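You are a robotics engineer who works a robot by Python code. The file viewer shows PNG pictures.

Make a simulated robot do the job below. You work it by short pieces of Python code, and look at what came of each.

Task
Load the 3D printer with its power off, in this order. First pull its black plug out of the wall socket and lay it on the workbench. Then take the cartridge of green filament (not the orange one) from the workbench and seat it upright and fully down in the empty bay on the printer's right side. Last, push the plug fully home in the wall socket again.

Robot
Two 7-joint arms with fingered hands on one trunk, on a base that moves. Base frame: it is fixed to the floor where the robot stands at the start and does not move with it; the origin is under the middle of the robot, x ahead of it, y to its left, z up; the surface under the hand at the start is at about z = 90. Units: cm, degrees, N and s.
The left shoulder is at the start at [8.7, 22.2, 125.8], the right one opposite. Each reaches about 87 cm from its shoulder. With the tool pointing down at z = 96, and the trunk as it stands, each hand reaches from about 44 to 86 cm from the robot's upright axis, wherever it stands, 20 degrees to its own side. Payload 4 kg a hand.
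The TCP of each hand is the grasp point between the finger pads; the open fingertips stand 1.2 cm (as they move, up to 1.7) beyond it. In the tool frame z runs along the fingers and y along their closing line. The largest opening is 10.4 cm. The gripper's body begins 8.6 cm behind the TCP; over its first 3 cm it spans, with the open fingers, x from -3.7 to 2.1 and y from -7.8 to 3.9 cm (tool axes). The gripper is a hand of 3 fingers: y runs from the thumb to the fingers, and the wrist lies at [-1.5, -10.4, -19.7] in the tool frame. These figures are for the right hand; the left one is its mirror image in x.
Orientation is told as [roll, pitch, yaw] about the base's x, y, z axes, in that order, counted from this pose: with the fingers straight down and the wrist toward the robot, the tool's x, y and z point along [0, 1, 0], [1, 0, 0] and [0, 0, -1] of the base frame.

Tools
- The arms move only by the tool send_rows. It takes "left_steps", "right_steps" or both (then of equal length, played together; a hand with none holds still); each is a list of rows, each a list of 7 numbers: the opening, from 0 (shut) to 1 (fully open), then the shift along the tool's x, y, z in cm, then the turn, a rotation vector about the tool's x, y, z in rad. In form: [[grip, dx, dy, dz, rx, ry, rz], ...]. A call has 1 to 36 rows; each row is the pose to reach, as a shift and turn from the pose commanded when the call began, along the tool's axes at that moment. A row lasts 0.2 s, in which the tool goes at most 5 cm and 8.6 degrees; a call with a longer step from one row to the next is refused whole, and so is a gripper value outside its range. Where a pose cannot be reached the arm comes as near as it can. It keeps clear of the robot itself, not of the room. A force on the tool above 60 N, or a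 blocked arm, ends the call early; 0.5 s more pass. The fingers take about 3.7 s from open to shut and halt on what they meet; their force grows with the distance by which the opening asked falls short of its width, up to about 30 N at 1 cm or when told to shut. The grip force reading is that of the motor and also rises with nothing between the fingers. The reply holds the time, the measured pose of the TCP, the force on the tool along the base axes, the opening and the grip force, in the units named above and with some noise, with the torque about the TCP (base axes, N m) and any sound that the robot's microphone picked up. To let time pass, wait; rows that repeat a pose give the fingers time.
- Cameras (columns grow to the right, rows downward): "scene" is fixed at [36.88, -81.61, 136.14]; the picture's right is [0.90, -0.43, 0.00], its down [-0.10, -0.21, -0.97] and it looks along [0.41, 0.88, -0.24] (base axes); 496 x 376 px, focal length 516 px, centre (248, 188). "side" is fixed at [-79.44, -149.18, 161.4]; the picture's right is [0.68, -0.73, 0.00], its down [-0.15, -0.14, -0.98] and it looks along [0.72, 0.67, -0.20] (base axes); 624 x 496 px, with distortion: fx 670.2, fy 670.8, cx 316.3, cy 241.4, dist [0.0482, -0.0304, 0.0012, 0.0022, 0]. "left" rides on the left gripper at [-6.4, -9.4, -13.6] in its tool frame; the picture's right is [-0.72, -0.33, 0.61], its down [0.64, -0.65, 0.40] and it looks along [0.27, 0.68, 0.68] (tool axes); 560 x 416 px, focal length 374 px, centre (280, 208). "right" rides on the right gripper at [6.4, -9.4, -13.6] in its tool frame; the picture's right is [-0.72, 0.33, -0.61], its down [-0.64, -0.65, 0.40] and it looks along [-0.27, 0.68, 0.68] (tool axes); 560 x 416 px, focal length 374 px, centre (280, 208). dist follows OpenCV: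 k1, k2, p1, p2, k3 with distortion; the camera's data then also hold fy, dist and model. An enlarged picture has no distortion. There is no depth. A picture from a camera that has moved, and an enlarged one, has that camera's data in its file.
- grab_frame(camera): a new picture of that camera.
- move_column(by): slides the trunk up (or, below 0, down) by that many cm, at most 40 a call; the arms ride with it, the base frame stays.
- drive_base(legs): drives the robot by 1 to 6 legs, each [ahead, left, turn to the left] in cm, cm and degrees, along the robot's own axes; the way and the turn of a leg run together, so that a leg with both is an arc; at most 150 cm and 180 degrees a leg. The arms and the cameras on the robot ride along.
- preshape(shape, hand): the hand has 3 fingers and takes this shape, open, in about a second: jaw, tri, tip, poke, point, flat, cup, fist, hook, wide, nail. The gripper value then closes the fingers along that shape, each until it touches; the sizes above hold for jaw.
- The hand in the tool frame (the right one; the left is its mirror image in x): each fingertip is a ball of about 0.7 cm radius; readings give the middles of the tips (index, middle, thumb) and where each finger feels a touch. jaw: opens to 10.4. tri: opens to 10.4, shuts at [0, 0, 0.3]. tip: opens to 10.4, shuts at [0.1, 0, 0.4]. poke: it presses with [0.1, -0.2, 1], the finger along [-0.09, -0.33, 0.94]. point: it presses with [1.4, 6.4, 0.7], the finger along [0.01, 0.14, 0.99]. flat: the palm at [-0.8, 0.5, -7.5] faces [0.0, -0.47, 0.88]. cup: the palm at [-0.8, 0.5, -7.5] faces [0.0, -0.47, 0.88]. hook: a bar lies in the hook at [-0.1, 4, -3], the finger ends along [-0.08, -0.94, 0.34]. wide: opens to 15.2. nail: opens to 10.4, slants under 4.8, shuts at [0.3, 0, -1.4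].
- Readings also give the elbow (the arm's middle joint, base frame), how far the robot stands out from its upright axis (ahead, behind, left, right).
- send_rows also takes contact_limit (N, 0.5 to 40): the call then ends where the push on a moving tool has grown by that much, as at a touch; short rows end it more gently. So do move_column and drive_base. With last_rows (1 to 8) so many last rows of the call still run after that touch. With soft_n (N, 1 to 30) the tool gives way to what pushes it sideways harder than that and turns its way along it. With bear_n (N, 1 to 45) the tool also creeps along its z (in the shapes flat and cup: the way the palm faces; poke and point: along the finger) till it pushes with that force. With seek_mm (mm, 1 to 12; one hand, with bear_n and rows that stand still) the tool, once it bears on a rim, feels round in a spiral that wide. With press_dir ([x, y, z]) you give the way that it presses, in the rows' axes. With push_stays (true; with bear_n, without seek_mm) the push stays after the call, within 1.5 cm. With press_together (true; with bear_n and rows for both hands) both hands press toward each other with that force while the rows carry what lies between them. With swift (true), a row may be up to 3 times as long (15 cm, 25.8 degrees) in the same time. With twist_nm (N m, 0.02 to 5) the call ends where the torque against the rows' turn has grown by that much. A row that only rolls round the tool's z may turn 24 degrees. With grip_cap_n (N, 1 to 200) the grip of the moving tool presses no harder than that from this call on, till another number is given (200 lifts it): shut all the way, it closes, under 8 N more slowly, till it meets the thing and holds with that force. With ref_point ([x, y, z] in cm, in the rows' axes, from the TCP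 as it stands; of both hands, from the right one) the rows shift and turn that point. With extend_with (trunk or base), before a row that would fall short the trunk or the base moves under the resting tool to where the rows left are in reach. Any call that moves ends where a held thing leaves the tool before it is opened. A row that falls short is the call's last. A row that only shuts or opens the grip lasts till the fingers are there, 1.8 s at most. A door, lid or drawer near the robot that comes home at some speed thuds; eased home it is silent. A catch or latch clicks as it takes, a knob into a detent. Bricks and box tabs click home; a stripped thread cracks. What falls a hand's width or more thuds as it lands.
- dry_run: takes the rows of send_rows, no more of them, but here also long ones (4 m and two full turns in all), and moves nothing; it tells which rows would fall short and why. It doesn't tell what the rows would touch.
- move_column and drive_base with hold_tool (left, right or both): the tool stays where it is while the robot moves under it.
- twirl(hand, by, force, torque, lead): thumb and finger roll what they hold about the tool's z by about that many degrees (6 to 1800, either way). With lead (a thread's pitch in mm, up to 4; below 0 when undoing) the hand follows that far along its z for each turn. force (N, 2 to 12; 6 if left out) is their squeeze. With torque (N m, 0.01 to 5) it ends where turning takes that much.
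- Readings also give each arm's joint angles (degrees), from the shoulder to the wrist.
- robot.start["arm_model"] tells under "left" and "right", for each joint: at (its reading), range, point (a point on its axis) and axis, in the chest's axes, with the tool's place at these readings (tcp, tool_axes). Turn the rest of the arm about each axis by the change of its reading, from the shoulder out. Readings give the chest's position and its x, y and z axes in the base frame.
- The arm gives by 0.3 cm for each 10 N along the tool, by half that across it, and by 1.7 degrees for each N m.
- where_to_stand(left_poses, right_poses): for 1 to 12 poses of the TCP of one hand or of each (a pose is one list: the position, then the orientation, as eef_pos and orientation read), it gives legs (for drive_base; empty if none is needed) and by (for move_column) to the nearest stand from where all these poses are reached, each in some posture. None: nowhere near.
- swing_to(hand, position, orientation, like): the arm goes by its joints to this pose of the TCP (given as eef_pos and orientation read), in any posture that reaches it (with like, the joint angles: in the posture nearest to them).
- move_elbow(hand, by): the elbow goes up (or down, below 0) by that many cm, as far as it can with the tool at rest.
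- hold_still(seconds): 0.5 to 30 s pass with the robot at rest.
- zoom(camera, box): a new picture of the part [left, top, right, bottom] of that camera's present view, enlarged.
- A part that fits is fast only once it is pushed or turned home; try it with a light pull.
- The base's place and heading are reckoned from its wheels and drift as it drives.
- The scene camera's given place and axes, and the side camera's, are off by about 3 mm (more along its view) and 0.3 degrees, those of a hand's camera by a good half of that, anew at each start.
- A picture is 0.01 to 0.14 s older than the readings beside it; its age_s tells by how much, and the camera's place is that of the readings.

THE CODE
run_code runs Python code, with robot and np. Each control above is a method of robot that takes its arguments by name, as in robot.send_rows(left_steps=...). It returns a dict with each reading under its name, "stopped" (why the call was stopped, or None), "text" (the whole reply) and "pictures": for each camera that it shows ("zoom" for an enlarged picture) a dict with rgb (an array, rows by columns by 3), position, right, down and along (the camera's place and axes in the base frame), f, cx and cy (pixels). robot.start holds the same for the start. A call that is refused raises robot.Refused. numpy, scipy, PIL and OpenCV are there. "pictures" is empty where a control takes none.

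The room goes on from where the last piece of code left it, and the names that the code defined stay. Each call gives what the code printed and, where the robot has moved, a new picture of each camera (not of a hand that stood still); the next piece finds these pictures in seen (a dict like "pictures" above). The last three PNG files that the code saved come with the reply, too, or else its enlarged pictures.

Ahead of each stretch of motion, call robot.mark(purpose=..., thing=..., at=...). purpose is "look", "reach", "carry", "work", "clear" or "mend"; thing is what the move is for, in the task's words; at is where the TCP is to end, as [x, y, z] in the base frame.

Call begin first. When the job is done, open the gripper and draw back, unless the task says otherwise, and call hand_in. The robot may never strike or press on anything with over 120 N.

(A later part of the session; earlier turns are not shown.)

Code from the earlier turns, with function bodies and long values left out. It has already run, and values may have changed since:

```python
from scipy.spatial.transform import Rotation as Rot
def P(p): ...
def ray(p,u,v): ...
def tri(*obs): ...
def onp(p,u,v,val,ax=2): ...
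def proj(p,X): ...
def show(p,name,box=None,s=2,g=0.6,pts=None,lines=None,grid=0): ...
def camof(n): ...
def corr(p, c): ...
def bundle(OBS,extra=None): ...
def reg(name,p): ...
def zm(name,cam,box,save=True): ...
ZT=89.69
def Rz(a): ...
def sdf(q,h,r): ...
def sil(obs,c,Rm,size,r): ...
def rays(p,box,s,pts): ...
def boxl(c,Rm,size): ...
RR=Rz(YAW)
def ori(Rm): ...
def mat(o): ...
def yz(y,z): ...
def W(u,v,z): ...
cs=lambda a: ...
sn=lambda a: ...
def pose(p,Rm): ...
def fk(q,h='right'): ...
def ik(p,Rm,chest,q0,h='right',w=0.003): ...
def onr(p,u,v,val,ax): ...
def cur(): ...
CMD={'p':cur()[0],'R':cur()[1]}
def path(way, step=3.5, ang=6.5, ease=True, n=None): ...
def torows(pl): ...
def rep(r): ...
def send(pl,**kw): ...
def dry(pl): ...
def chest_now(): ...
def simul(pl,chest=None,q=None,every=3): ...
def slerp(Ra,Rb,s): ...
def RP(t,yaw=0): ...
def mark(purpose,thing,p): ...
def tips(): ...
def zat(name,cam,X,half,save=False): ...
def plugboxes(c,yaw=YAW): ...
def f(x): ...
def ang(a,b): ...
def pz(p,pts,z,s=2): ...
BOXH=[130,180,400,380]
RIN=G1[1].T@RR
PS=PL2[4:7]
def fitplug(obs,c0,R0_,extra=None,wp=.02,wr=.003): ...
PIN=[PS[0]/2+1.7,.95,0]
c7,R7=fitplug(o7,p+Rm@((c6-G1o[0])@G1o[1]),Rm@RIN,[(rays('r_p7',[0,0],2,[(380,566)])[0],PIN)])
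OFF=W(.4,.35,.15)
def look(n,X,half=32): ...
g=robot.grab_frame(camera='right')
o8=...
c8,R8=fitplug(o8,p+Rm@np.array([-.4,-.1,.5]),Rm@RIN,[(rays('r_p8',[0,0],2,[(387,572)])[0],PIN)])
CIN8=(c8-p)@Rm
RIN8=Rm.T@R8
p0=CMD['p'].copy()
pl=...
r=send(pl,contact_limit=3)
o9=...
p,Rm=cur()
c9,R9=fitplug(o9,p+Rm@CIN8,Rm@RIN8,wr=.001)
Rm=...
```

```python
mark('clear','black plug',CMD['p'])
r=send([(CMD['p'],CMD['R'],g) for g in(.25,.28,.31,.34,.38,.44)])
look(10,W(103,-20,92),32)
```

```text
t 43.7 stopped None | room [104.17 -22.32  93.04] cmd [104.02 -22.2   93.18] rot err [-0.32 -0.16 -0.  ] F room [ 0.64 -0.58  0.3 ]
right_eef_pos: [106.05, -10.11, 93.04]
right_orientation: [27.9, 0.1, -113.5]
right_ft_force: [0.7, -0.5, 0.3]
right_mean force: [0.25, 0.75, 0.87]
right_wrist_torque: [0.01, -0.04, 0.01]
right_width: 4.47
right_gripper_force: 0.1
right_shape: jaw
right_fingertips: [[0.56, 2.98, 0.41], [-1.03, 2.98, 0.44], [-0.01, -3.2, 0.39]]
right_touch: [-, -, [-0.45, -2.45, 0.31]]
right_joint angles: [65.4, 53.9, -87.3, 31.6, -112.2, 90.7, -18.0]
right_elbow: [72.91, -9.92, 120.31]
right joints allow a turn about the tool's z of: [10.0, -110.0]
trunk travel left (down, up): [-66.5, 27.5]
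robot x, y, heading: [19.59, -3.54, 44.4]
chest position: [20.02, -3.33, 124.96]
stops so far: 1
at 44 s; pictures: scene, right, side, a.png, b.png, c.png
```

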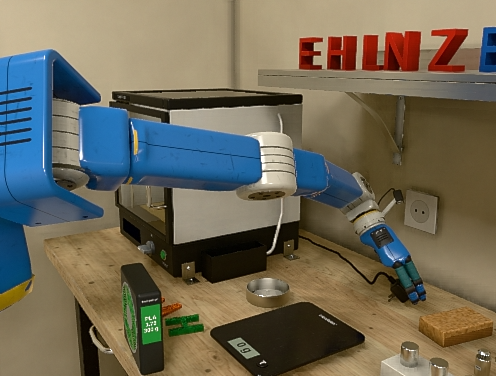

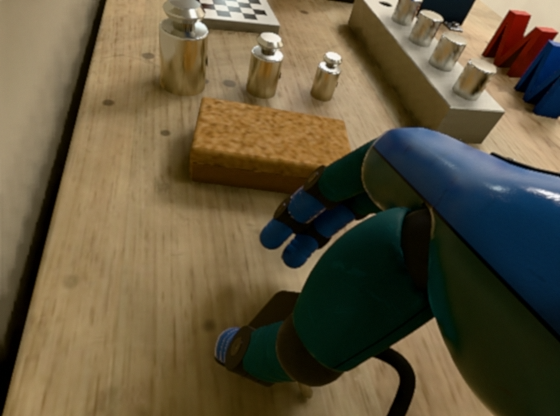

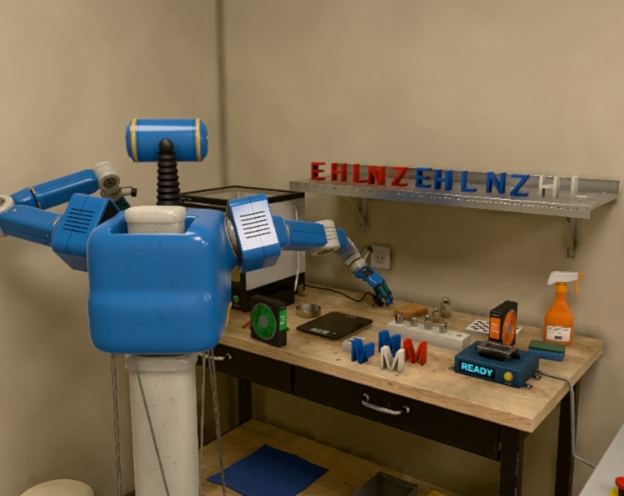

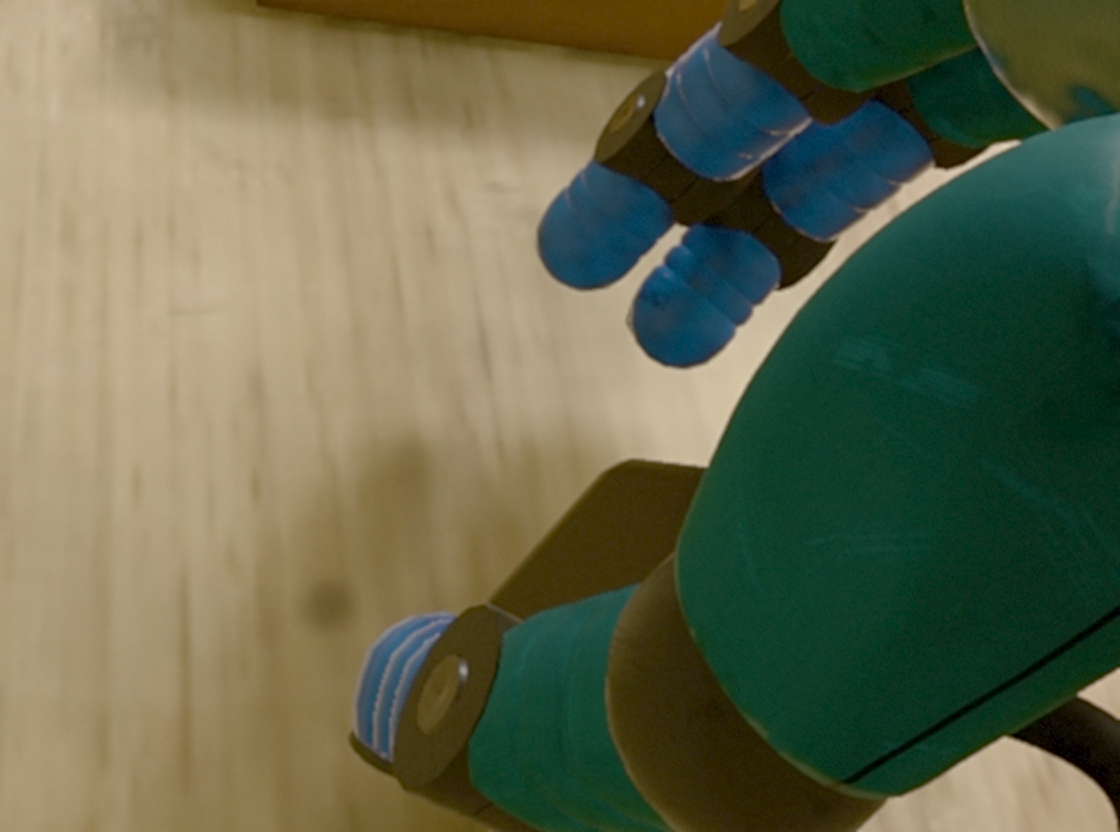

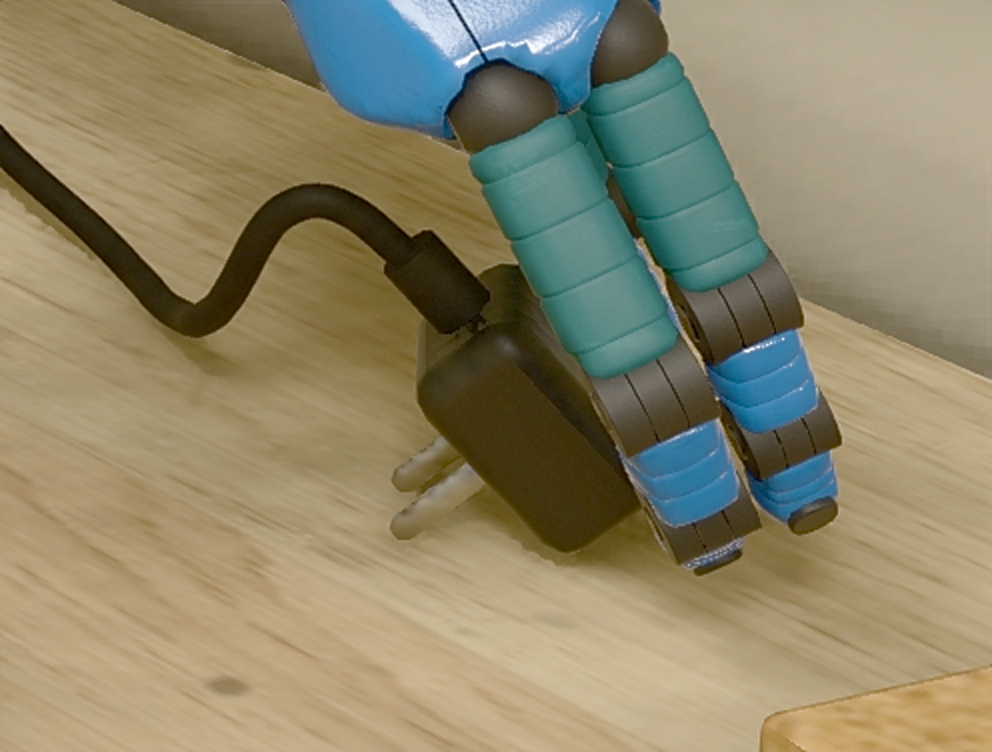

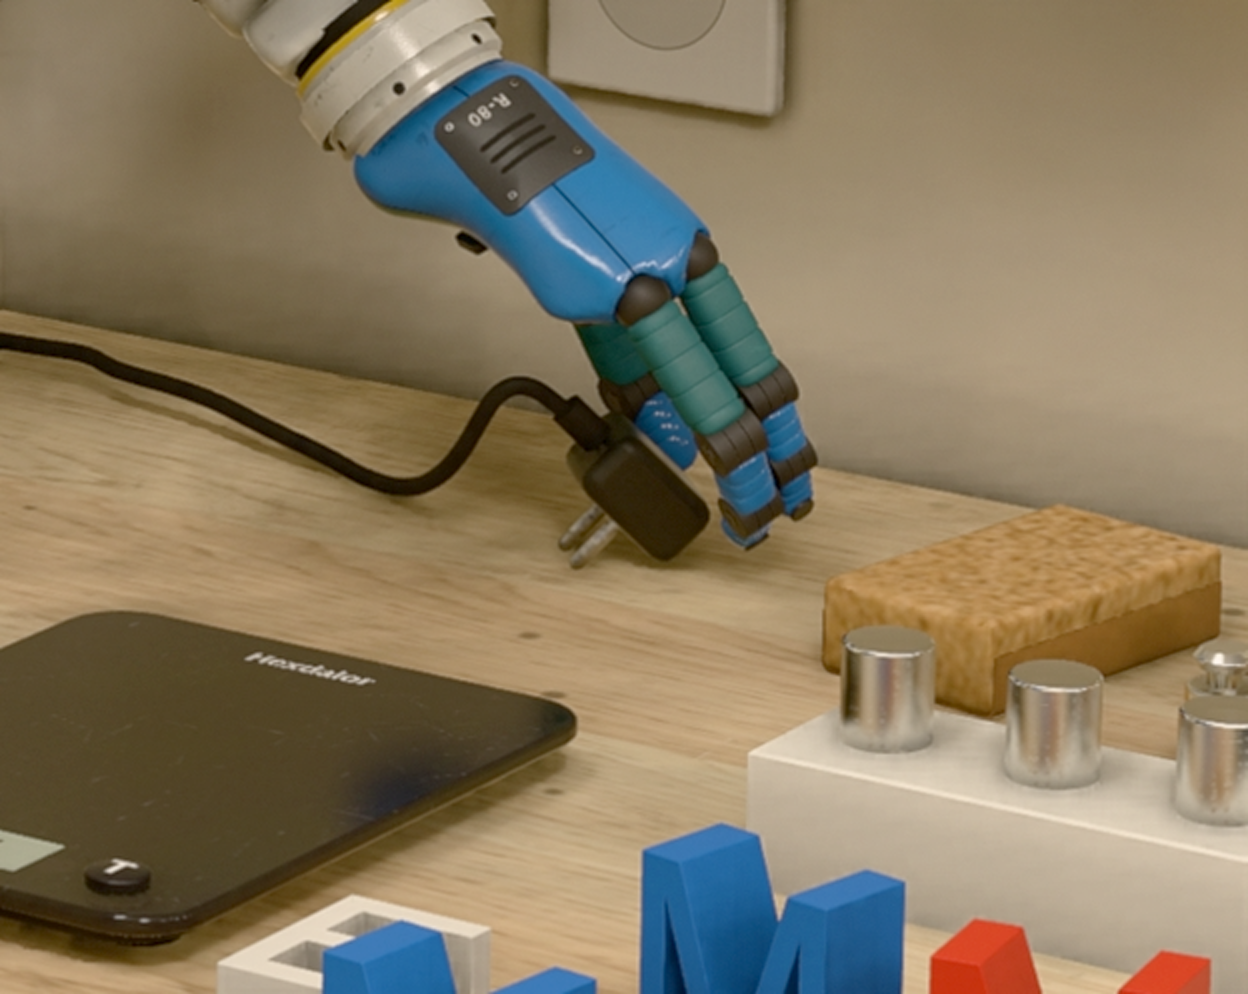

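```python
OFF=W(.17,.35,.06)
def frays(p,pts,box=[0,0],s=2): return [(o+OFF,d) for o,d in rays(p,box,s,pts)]
ob=frays('s_p10',[(418,360),(419,400),(450,443),(500,503),(545,543),(570,551),(620,522),(500,266)])
ob+=frays('d_p10',[(567,460),(585,488),(640,546),(665,560),(700,531),(708,512),(690,482),(650,441)])
ob+=rays('r_p10',[0,0],2,[(500,589),(550,530),(600,473),(630,460),(700,467)])
ex=list(zip(frays('s_p10',[(404,478),(403,526)]),[PIN,[PIN[0],-.95,0]]))+list(zip(frays('d_p10',[(565,543),(577,561)]),[PIN,[PIN[0],-.95,0]]))
c10,R10=fitplug(ob,W(103,-20,92),RR@Rot.from_euler('ZXY',[-35,0,135],degrees=True).as_matrix(),ex,wp=.003,wr=.0003)
print('centre',c10@RR,'pins',[(c10+R10@np.array([PIN[0],y,0]))@RR for y in(.95,-.95)],Rot.from_matrix(RR.T@R10).as_euler('ZXY',degrees=True))
p,Rm=cur();print('in tool',(c10-p)@Rm,'tips in plug',(tips()-c10)@R10)
zat('s_p10b','scene',W(103,-20,92),32)
show('s_p10b','a',g=.6,lines=boxl(c10-OFF,R10,PS),pts=tips()-OFF)
show('r_p10','b',g=.6,lines=boxl(c10,R10,PS),pts=tips())
```

```text
res [-0.02 -0.02  0.03  0.06 -0.04 -0.01  0.   -0.04 -0.06 -0.08 -0.03 -0.03
 -0.01 -0.07 -0.02 -0.01 -0.11 -0.09 -0.08 -0.01  0.   -0.   -0.   -0.
  0.    0.    0.   -0.04  0.02 -0.03 -0.03  0.04  0.03 -0.05  0.05 -0.03
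 -0.04  0.06  0.  ]
centre [102.95 -20.09  91.98] pins [array([102.18, -17.95,  89.94]), array([100.78, -19.24,  90.  ])] [-47.32  -1.72 136.28]
in tool [-2.42 -1.31 -0.08] tips in plug [[-3.48 -3.29  2.15]
 [-1.98 -3.67  1.79]
 [-1.77  2.47  0.59]]
at 44 s; pictures: a.png, b.png
```

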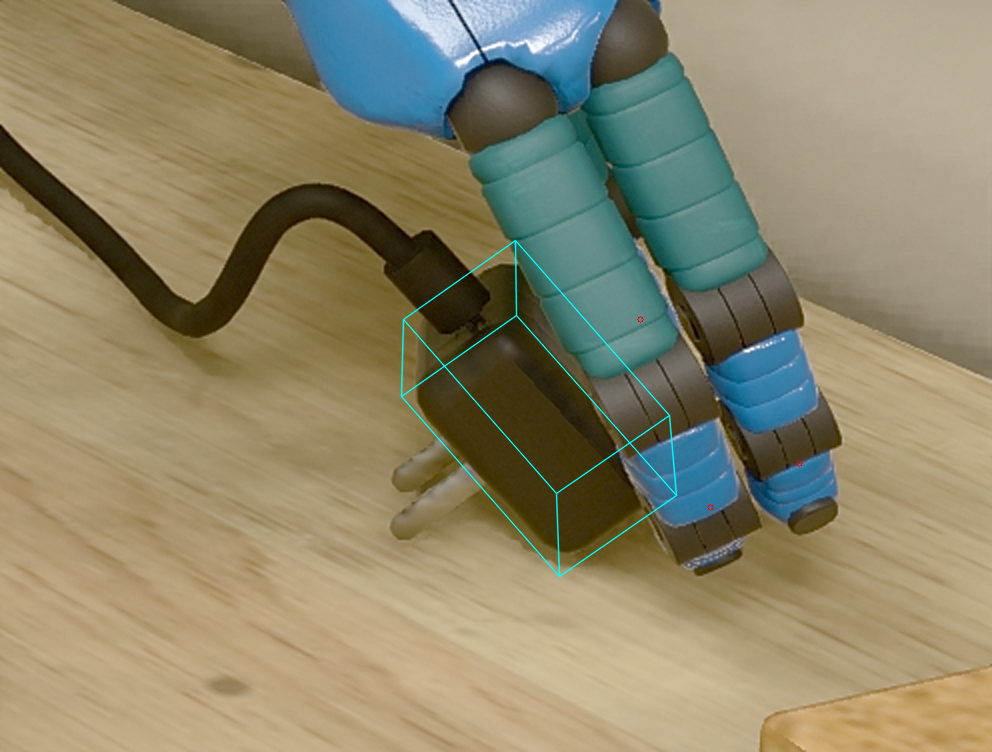

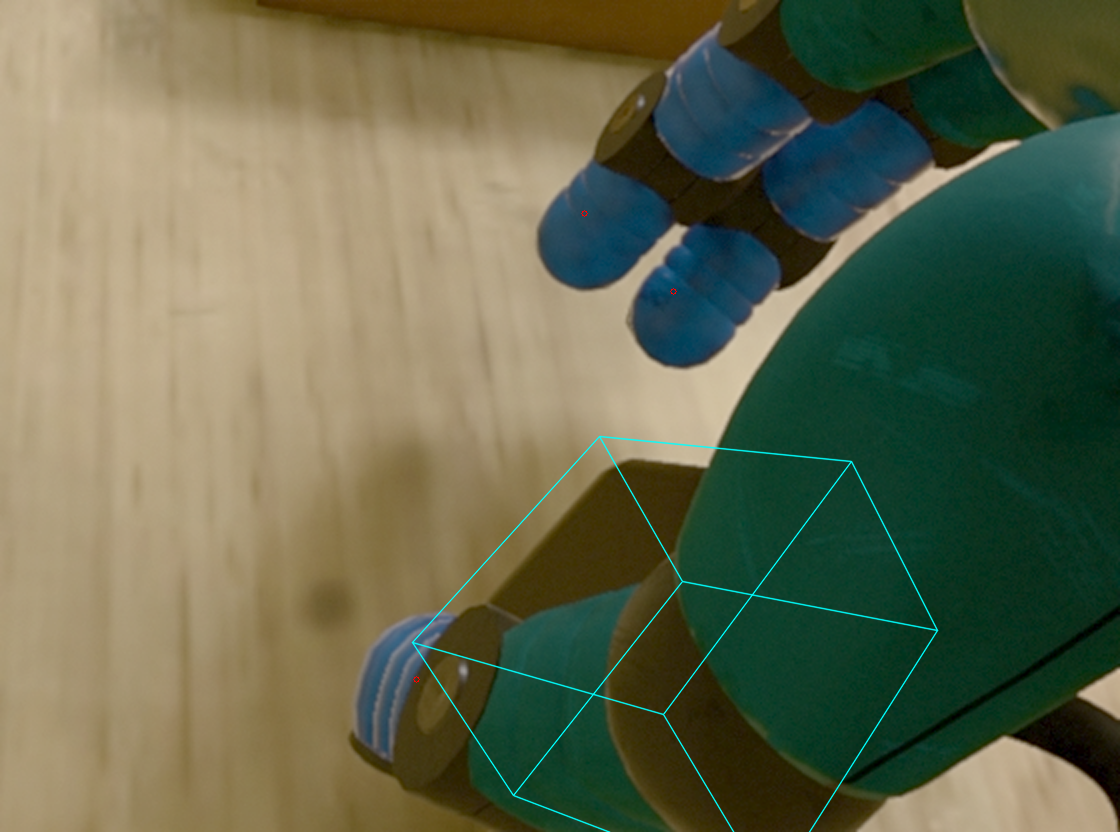

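```python
RG=RP(62,-34);pg=c10-RG@np.array([.05,0,.45])
pl=path([(CMD['p']+CMD['R']@np.array([-.2,-.7,-.2]),RP(62,-31),.56),(pg,RG,.56)],step=.8);simul(pl);dry(pl)
```

```text
0 [  66.   52.  -87.   29. -112.   91.  -19.] 0.0 [[71.0, -17.0, 120.0], [100.0, -8.0, 110.0]] [104. -22.  93.]
3 [  66.   47.  -87.   22. -112.   92.  -19.] 0.0 [[71.0, -15.0, 119.0], [100.0, -6.0, 110.0]] [104. -20.  93.]
5 [  66.   49.  -87.   26. -111.   93.  -16.] 0.0 [[71.0, -16.0, 119.0], [100.0, -5.0, 109.0]] [103. -20.  92.]
every row is in reach
right fingertips at the last pose, as now bent (base frame): [[103.7, -11.0, 92.0], [102.3, -10.3, 91.2], [106.0, -5.3, 91.8]]
at 44 s; pictures: scene, side
```

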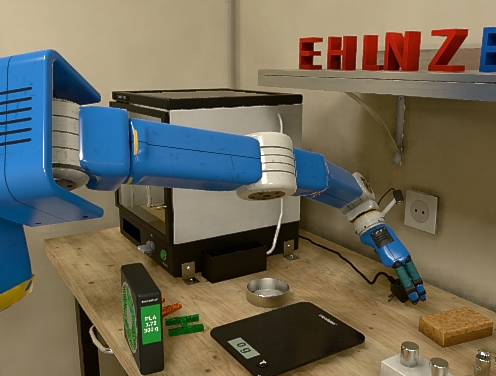

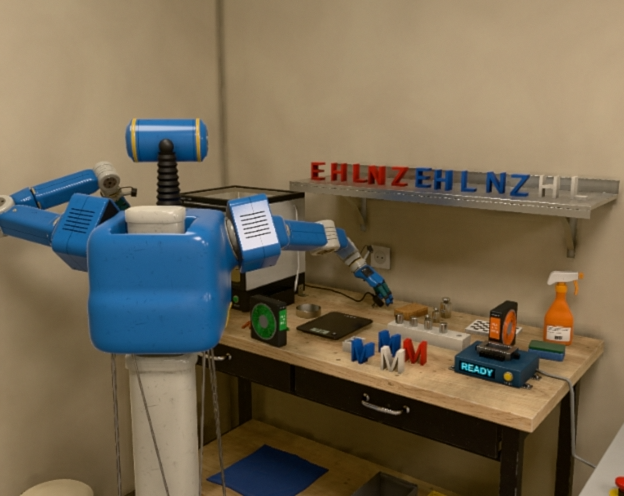

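```python
mark('mend','black plug',pg);r=send(pl)
look(11,W(103,-20,92),32)
show('s_p11','b',g=.6,lines=boxl(c10-OFF,R10,PS),pts=tips()-OFF)
show('r_p11','a',g=.6,lines=boxl(c10,R10,PS),pts=tips());print('tips in plug',(tips()-c10)@R10)
```

```text
t 45.4 stopped None | room [102.85 -20.04  92.17] cmd [102.74 -19.95  92.35] rot err [-0.92 -0.47  0.35] F room [ 0.23 -0.63  0.6 ]
right_eef_pos: [104.48, -7.99, 92.17]
right_orientation: [28.9, -0.5, -117.0]
right_ft_force: [0.3, -0.6, 0.6]
right_wrist_torque: [0.01, 0.02, -0.01]
right_width: 5.83
right_gripper_force: 0.1
right_shape: jaw
right_fingertips: [[0.59, 3.63, 0.31], [-1.08, 3.6, 0.43], [0.0, -3.75, 0.3]]
right_touch: [-, -, [0.04, -2.97, 0.33]]
right_joint angles: [65.6, 49.8, -87.4, 28.9, -111.9, 93.6, -13.9]
right_elbow: [72.64, -7.72, 119.37]
right joints allow a turn about the tool's z of: [0.0, -120.0]
trunk travel left (down, up): [-66.5, 27.5]
robot x, y, heading: [19.59, -3.54, 44.4]
chest position: [20.01, -3.33, 124.96]
stops so far: 1
tips in plug [[-1.1  -3.4   0.87]
 [ 0.52 -3.69  0.59]
 [ 0.61  3.65 -0.59]]
at 45 s; pictures: scene, right, side, c.png, b.png, a.png
```

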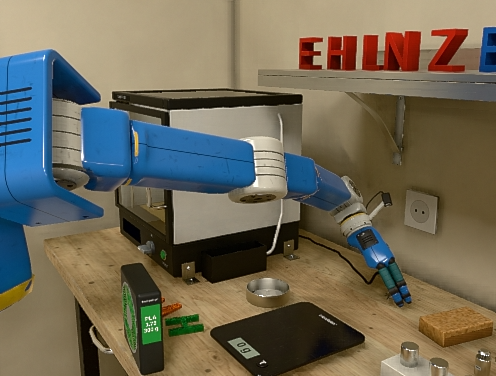

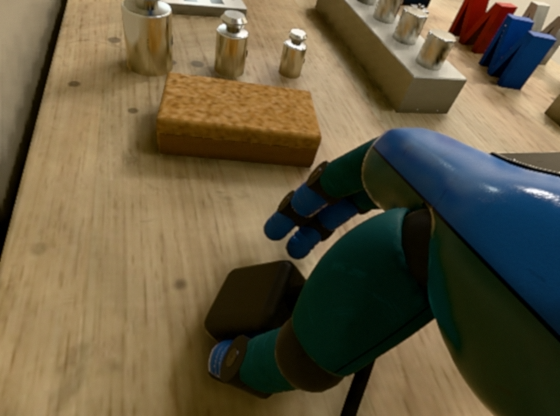

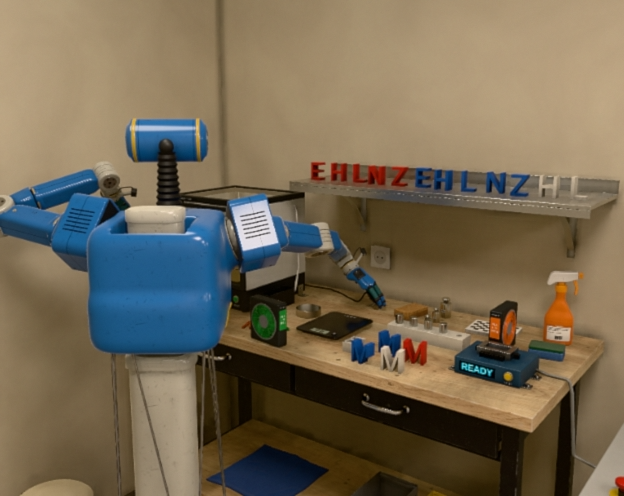

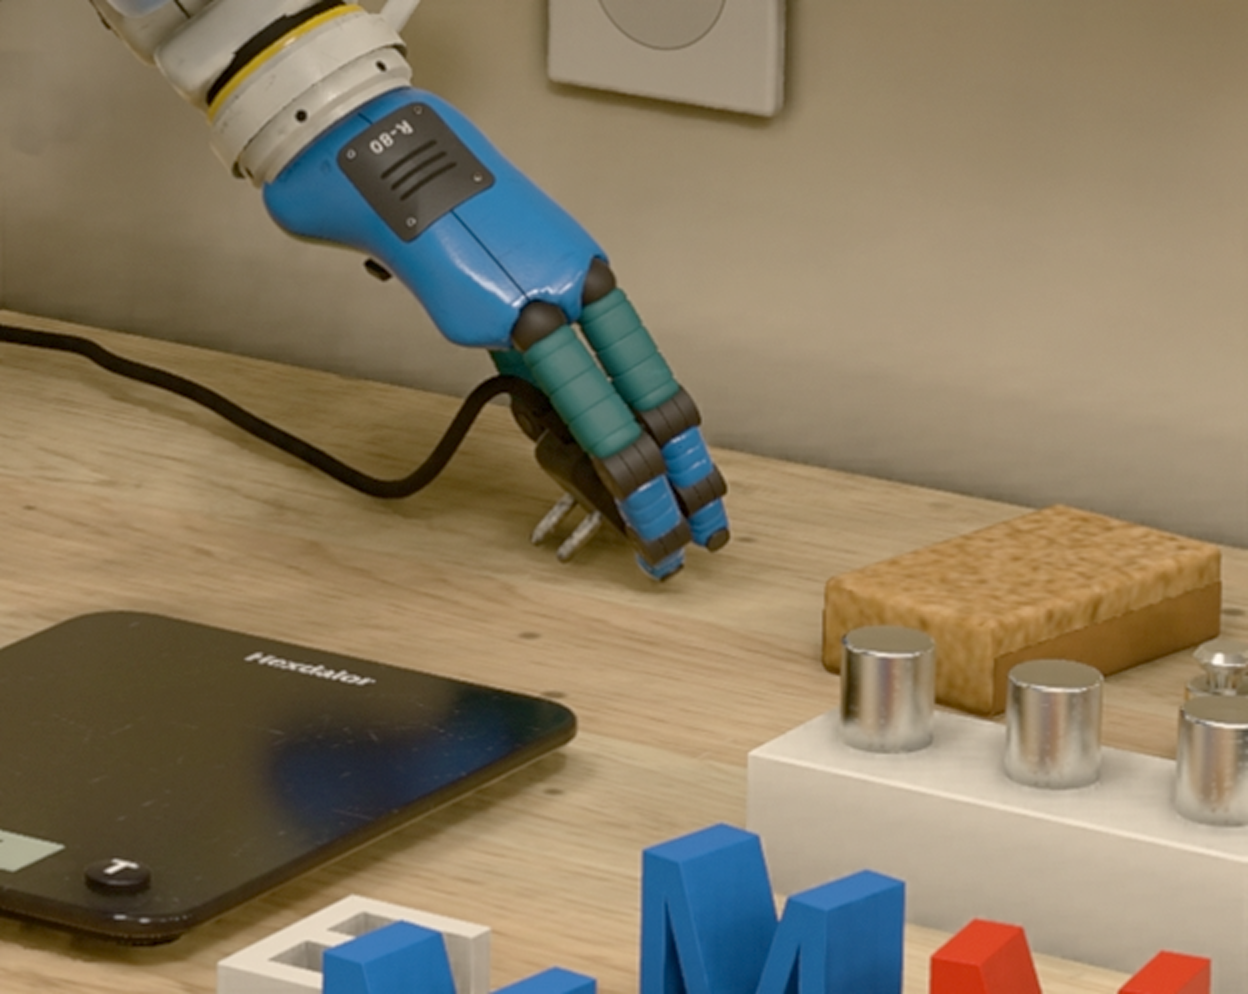

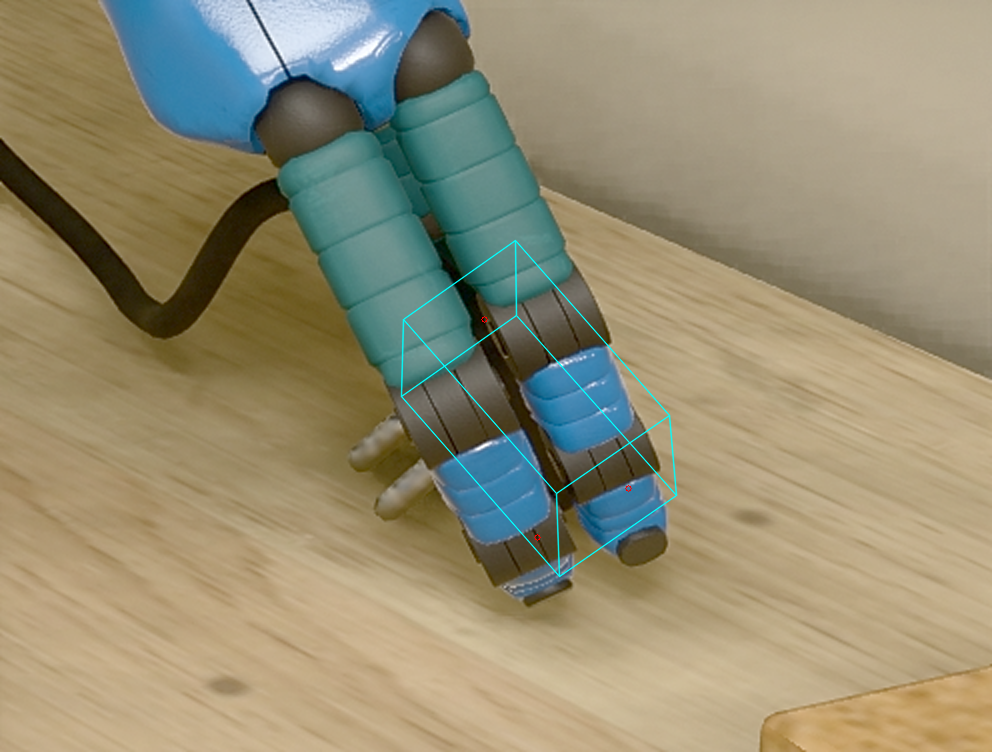

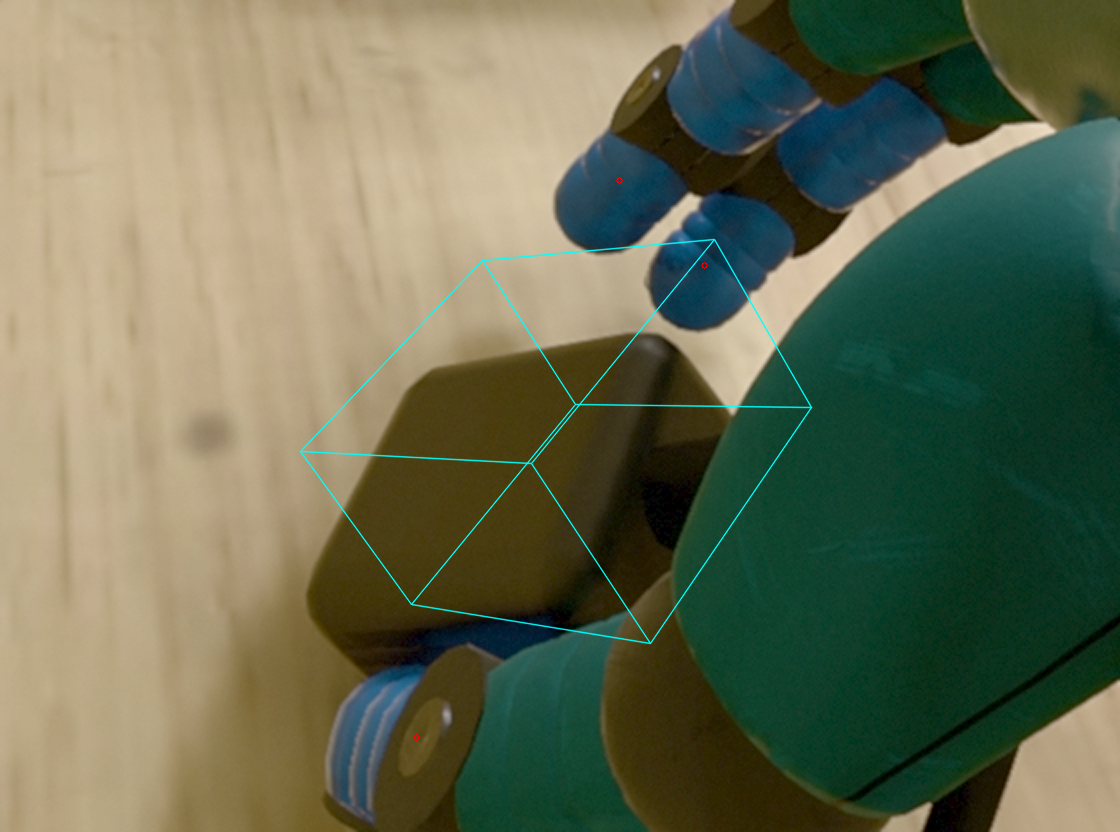

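```python
ob=frays('d_p11',[(535,455),(550,477),(545,432)])
ob+=rays('r_p11',[0,0],2,[(315,575),(350,500),(400,402),(430,370),(500,355),(600,338),(660,335),(700,378),(728,412),(309,610),(345,657)])
PINR=[PIN[0],-.95,0]
ex=list(zip(frays('s_p11',[(362,459),(387,507)]),[PIN,PINR]))+list(zip(frays('d_p11',[(537,538),(564,554)]),[PIN,PINR]))
c11,R11=fitplug(ob,c10,R10,ex,wp=.003,wr=.0003)
def tell(c,Rp):
    print('centre',c@RR,'pins',[(c+Rp@np.array([PIN[0],y,0]))@RR for y in(.95,-.95)],'top edge',[(c+Rp@np.array([1.2,y,2]))@RR for y in(1.7,-1.7)],'ypr',Rot.from_matrix(RR.T@Rp).as_euler('ZXY',degrees=True))
    p,Rm=cur();print('in tool',(c-p)@Rm,'tips in plug',(tips()-c)@Rp)
tell(c11,R11)
zm('s_c11','scene',[290,215,430,320],False);show('s_c11','a',g=.7)
zm('d_c11','side',[295,265,395,320],False);show('d_c11','b',g=.7)
```

```text
res [ 0.    0.04  0.03 -0.01  0.02  0.01  0.03  0.04  0.02  0.02 -0.02 -0.02
  0.01  0.01  0.    0.    0.   -0.   -0.   -0.   -0.01  0.01  0.    0.04
 -0.01  0.04  0.   -0.01 -0.01  0.01 -0.01 -0.  ]
centre [103.44 -18.92  92.02] pins [array([102.16, -17.05,  89.96]), array([101.15, -18.65,  90.01])] top edge [array([104.77, -17.82,  89.7 ]), array([102.96, -20.69,  89.79])] ypr [-32.26  -1.5  135.76]
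in tool [-0.18 -1.26  0.06] tips in plug [[-0.53 -4.91  0.42]
 [ 1.11 -4.83  0.09]
 [-0.19  2.49  0.29]]
at 45 s; pictures: a.png, b.png
```

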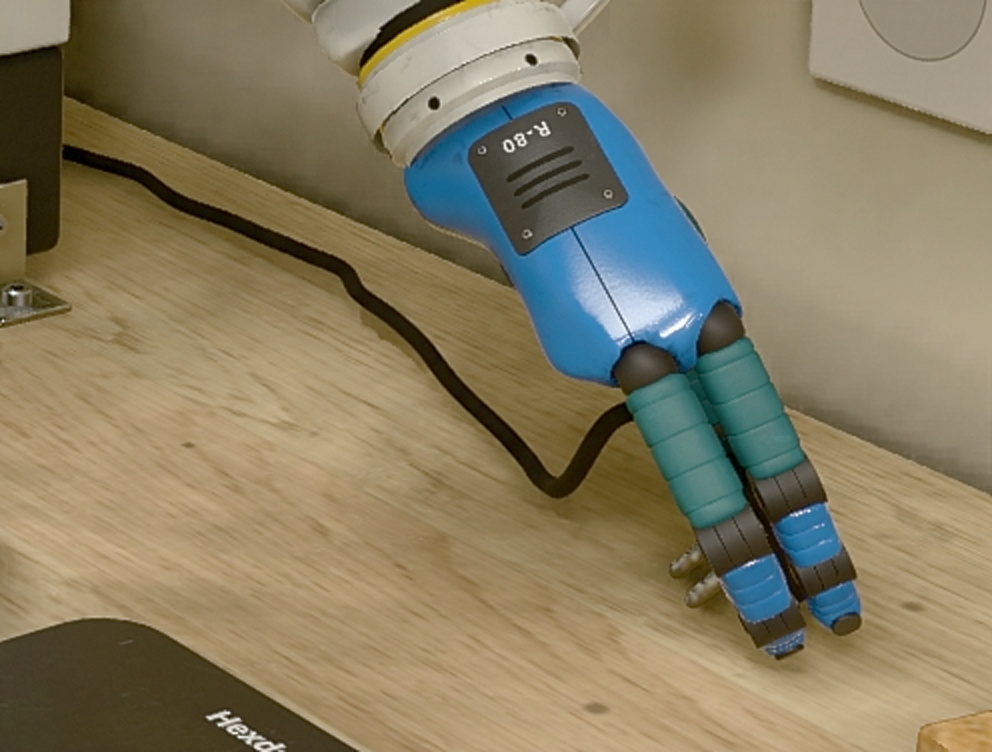

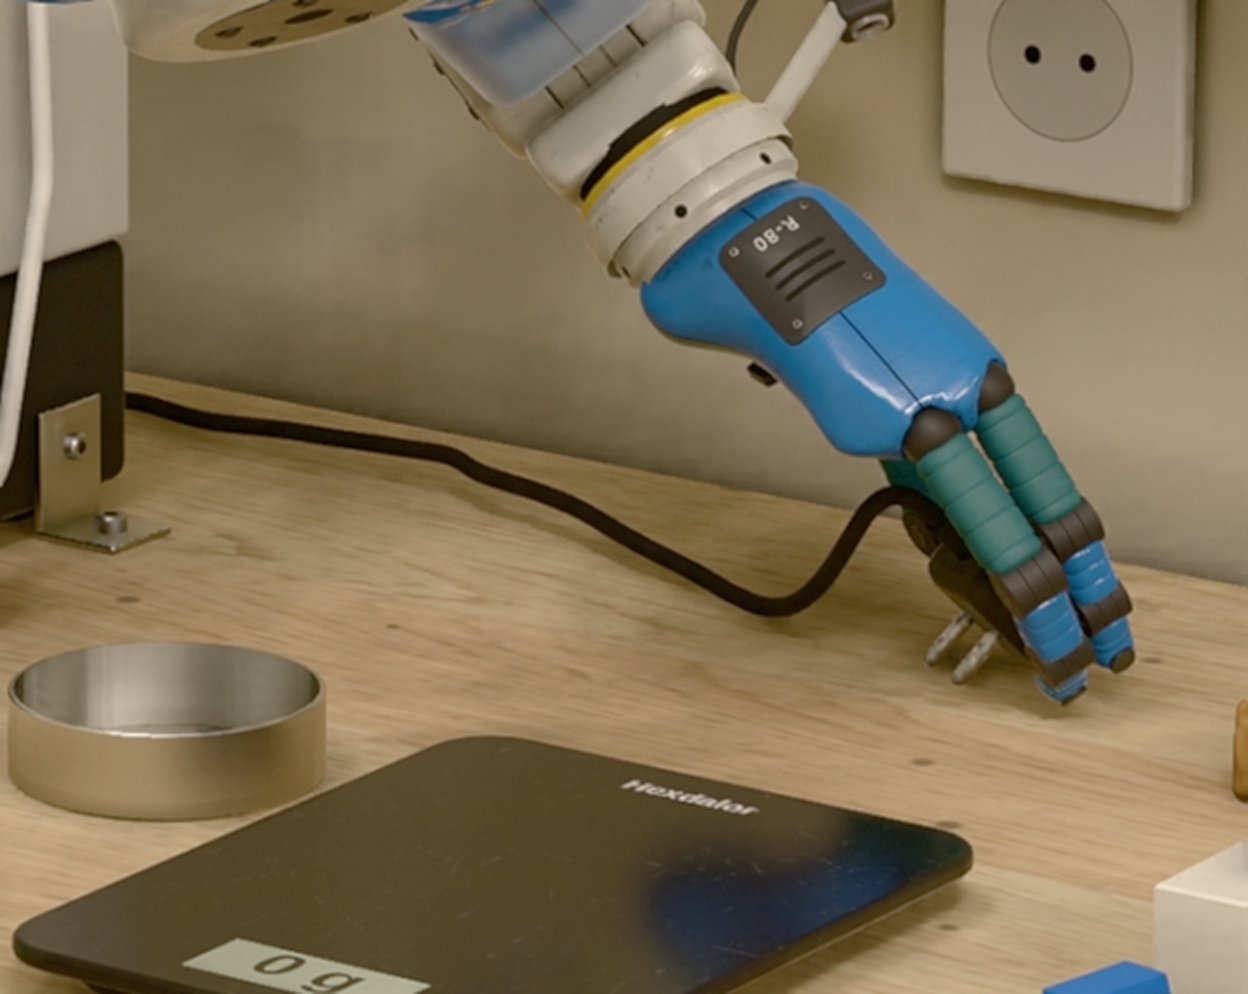

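```python
CMD['R']=cur()[1]
RG=RP(58,-32);pg=c11-RG@np.array([-.1,0,.35])+(CMD['p']-cur()[0])
pl=path([(pg,RG,.36)],n=4,ease=False);pl+=[(pg,RG,0)]*2;simul(pl)
mark('mend','black plug',pg);r=send(pl,grip_cap_n=14)
zm('r_p12','right',BOXH,False);show('r_p12','a',g=.6,lines=boxl(c11,R11,PS),pts=tips());tell(c11,R11)
```

```text
0 [  66.   49.  -88.   28. -112.   93.  -14.] 0.0 [[71.0, -16.0, 119.0], [99.0, -5.0, 109.0]] [103. -20.  92.]
3 [  66.   49.  -88.   31. -114.   93.  -11.] 0.0 [[71.0, -16.0, 119.0], [99.0, -4.0, 108.0]] [103. -19.  93.]
5 [  66.   49.  -88.   31. -114.   93.  -11.] 0.0 [[71.0, -16.0, 119.0], [99.0, -4.0, 108.0]] [103. -19.  93.]
t 47.4 stopped None | room [103.35 -18.84  92.32] cmd [103.24 -18.78  92.55] rot err [ 0.57  0.35 -0.25] F room [ 0.47  0.55 -0.3 ]
right_eef_pos: [104.84, -6.74, 92.32]
right_orientation: [31.4, 0.3, -115.6]
right_ft_force: [0.4, 0.6, -0.3]
right_mean force: [0.13, -0.62, 0.3]
right_wrist_torque: [-0.03, 0.01, 0.0]
right_width: 3.34
right_gripper_force: 13.6
right_shape: jaw
right_fingertips: [[0.53, 2.14, 0.3], [-1.06, 2.22, 0.36], [0.01, -2.43, 0.23]]
right_touch: [[0.47, 1.71, 0.29], [-1.11, 1.66, 0.29], [0.02, -1.9, 0.28]]
right_joint angles: [66.1, 49.8, -88.2, 31.3, -113.4, 92.7, -10.8]
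right_elbow: [72.37, -7.15, 119.4]
right joints allow a turn about the tool's z of: [10.0, -110.0]
trunk travel left (down, up): [-66.5, 27.5]
robot x, y, heading: [19.59, -3.54, 44.4]
chest position: [20.01, -3.33, 124.96]
stops so far: 1
centre [103.44 -18.92  92.02] pins [array([102.16, -17.05,  89.96]), array([101.15, -18.65,  90.01])] top edge [array([104.77, -17.82,  89.7 ]), array([102.96, -20.69,  89.79])] ypr [-32.26  -1.5  135.76]
in tool [-0.06  0.02  0.32] tips in plug [[-0.53 -2.13  0.16]
 [ 1.03 -2.18 -0.14]
 [-0.14  2.45 -0.13]]
at 47 s; pictures: scene, right, side, a.png
```

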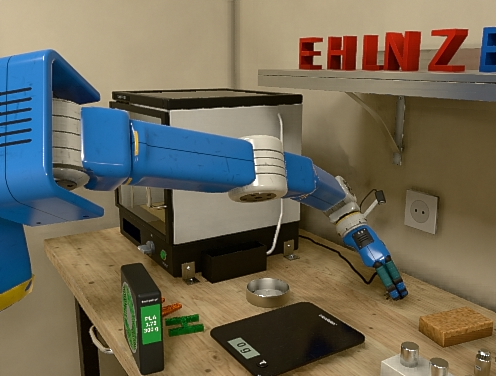

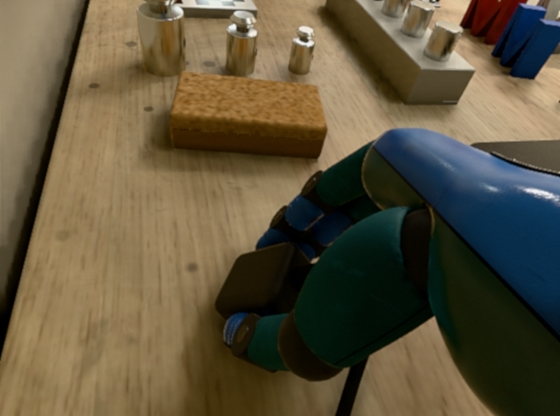

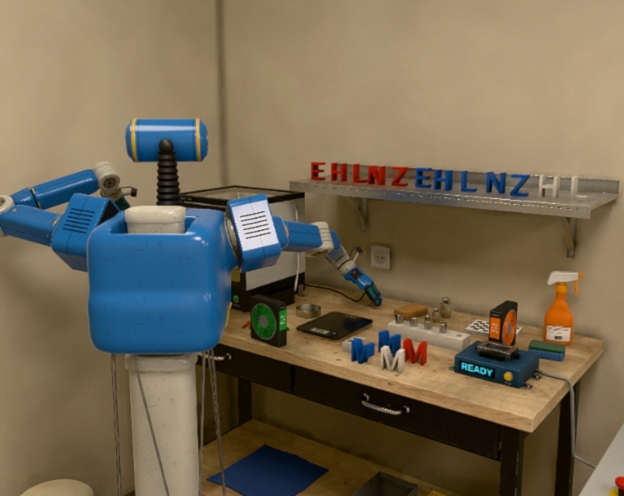

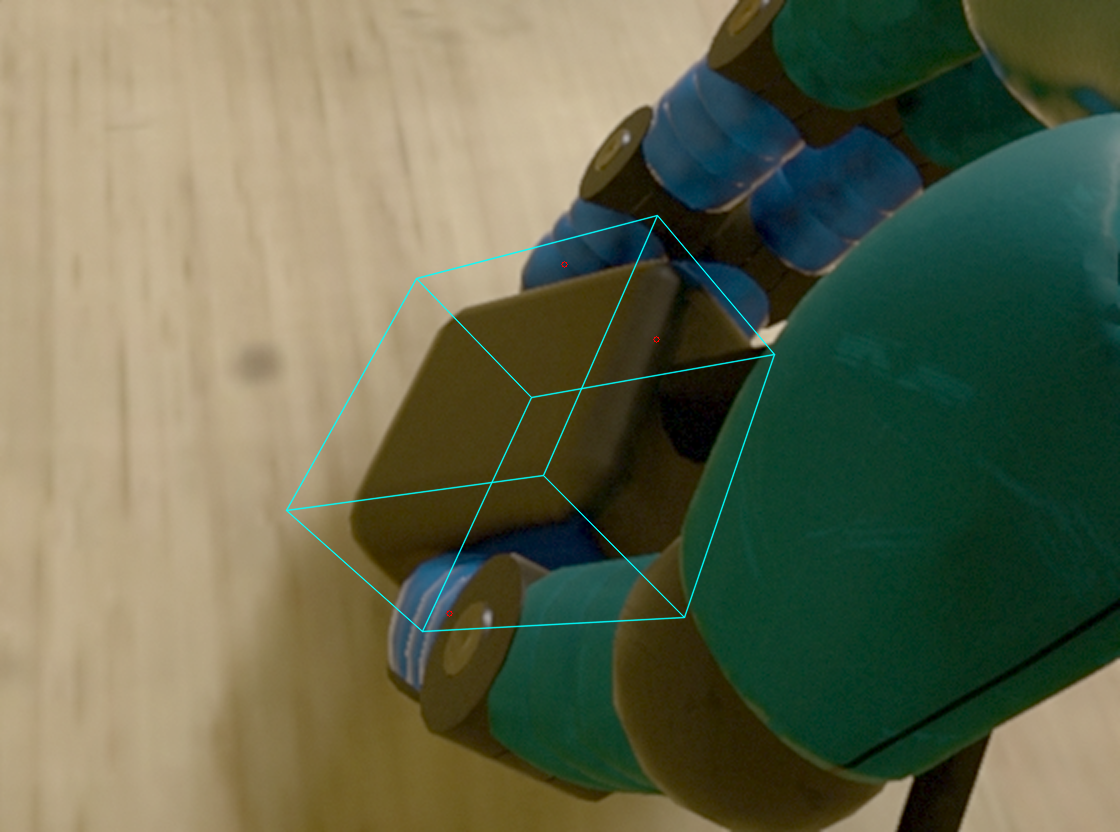

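```python
zt=CMD['p'][2]
pl=path([(W(102.8,-17.5,zt+1.3),RP(58,-22),0),(W(101,-12,zt+.9),RP(58,18),0)],step=1.6,ang=6.5);simul(pl)
mark('carry','black plug',W(101,-12,zt));r=send(pl)
look(13,W(102,-10,92),40)
```

```text
0 [  66.   52.  -89.   37. -114.   93.   -9.] 0.0 [[71.0, -17.0, 120.0], [98.0, -4.0, 109.0]] [103. -19.  93.]
3 [  67.   63.  -91.   62. -120.   89.   -8.] 0.0 [[71.0, -23.0, 123.0], [93.0, -3.0, 110.0]] [102. -16.  94.]
6 [  67.   70.  -93.   78. -128.   81.  -12.] 0.0 [[71.0, -26.0, 125.0], [89.0, -4.0, 110.0]] [102. -14.  94.]
9 [  67.   74.  -94.   85. -134.   74.  -15.] 0.0 [[70.0, -28.0, 126.0], [87.0, -6.0, 109.0]] [101. -12.  93.]
t 49.7 stopped None | room [101.06 -12.1   93.19] cmd [101.   -12.    93.45] rot err [0.51 0.06 0.05] F room [-0.03 -1.1  -0.8 ]
right_eef_pos: [101.78, -0.32, 93.19]
right_orientation: [32.1, 0.5, -65.3]
right_ft_force: [0.1, -1.1, -0.8]
right_wrist_torque: [-0.01, 0.02, -0.03]
right_width: 3.32
right_gripper_force: 14.1
right_shape: jaw
right_fingertips: [[0.53, 2.14, 0.3], [-1.12, 2.17, 0.42], [0.01, -2.43, 0.23]]
right_touch: [[0.56, 1.65, 0.27], [-1.13, 1.76, 0.31], [0.02, -1.89, 0.35]]
right_joint angles: [66.6, 74.5, -93.5, 85.2, -133.6, 73.2, -15.2]
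right_elbow: [73.03, -19.98, 126.0]
right joints allow a turn about the tool's z of: [360.0, -40.0]
trunk travel left (down, up): [-66.5, 27.5]
robot x, y, heading: [19.59, -3.54, 44.4]
chest position: [20.0, -3.37, 124.91]
stops so far: 1
at 50 s; pictures: scene, right, side, a.png, b.png, c.png
```

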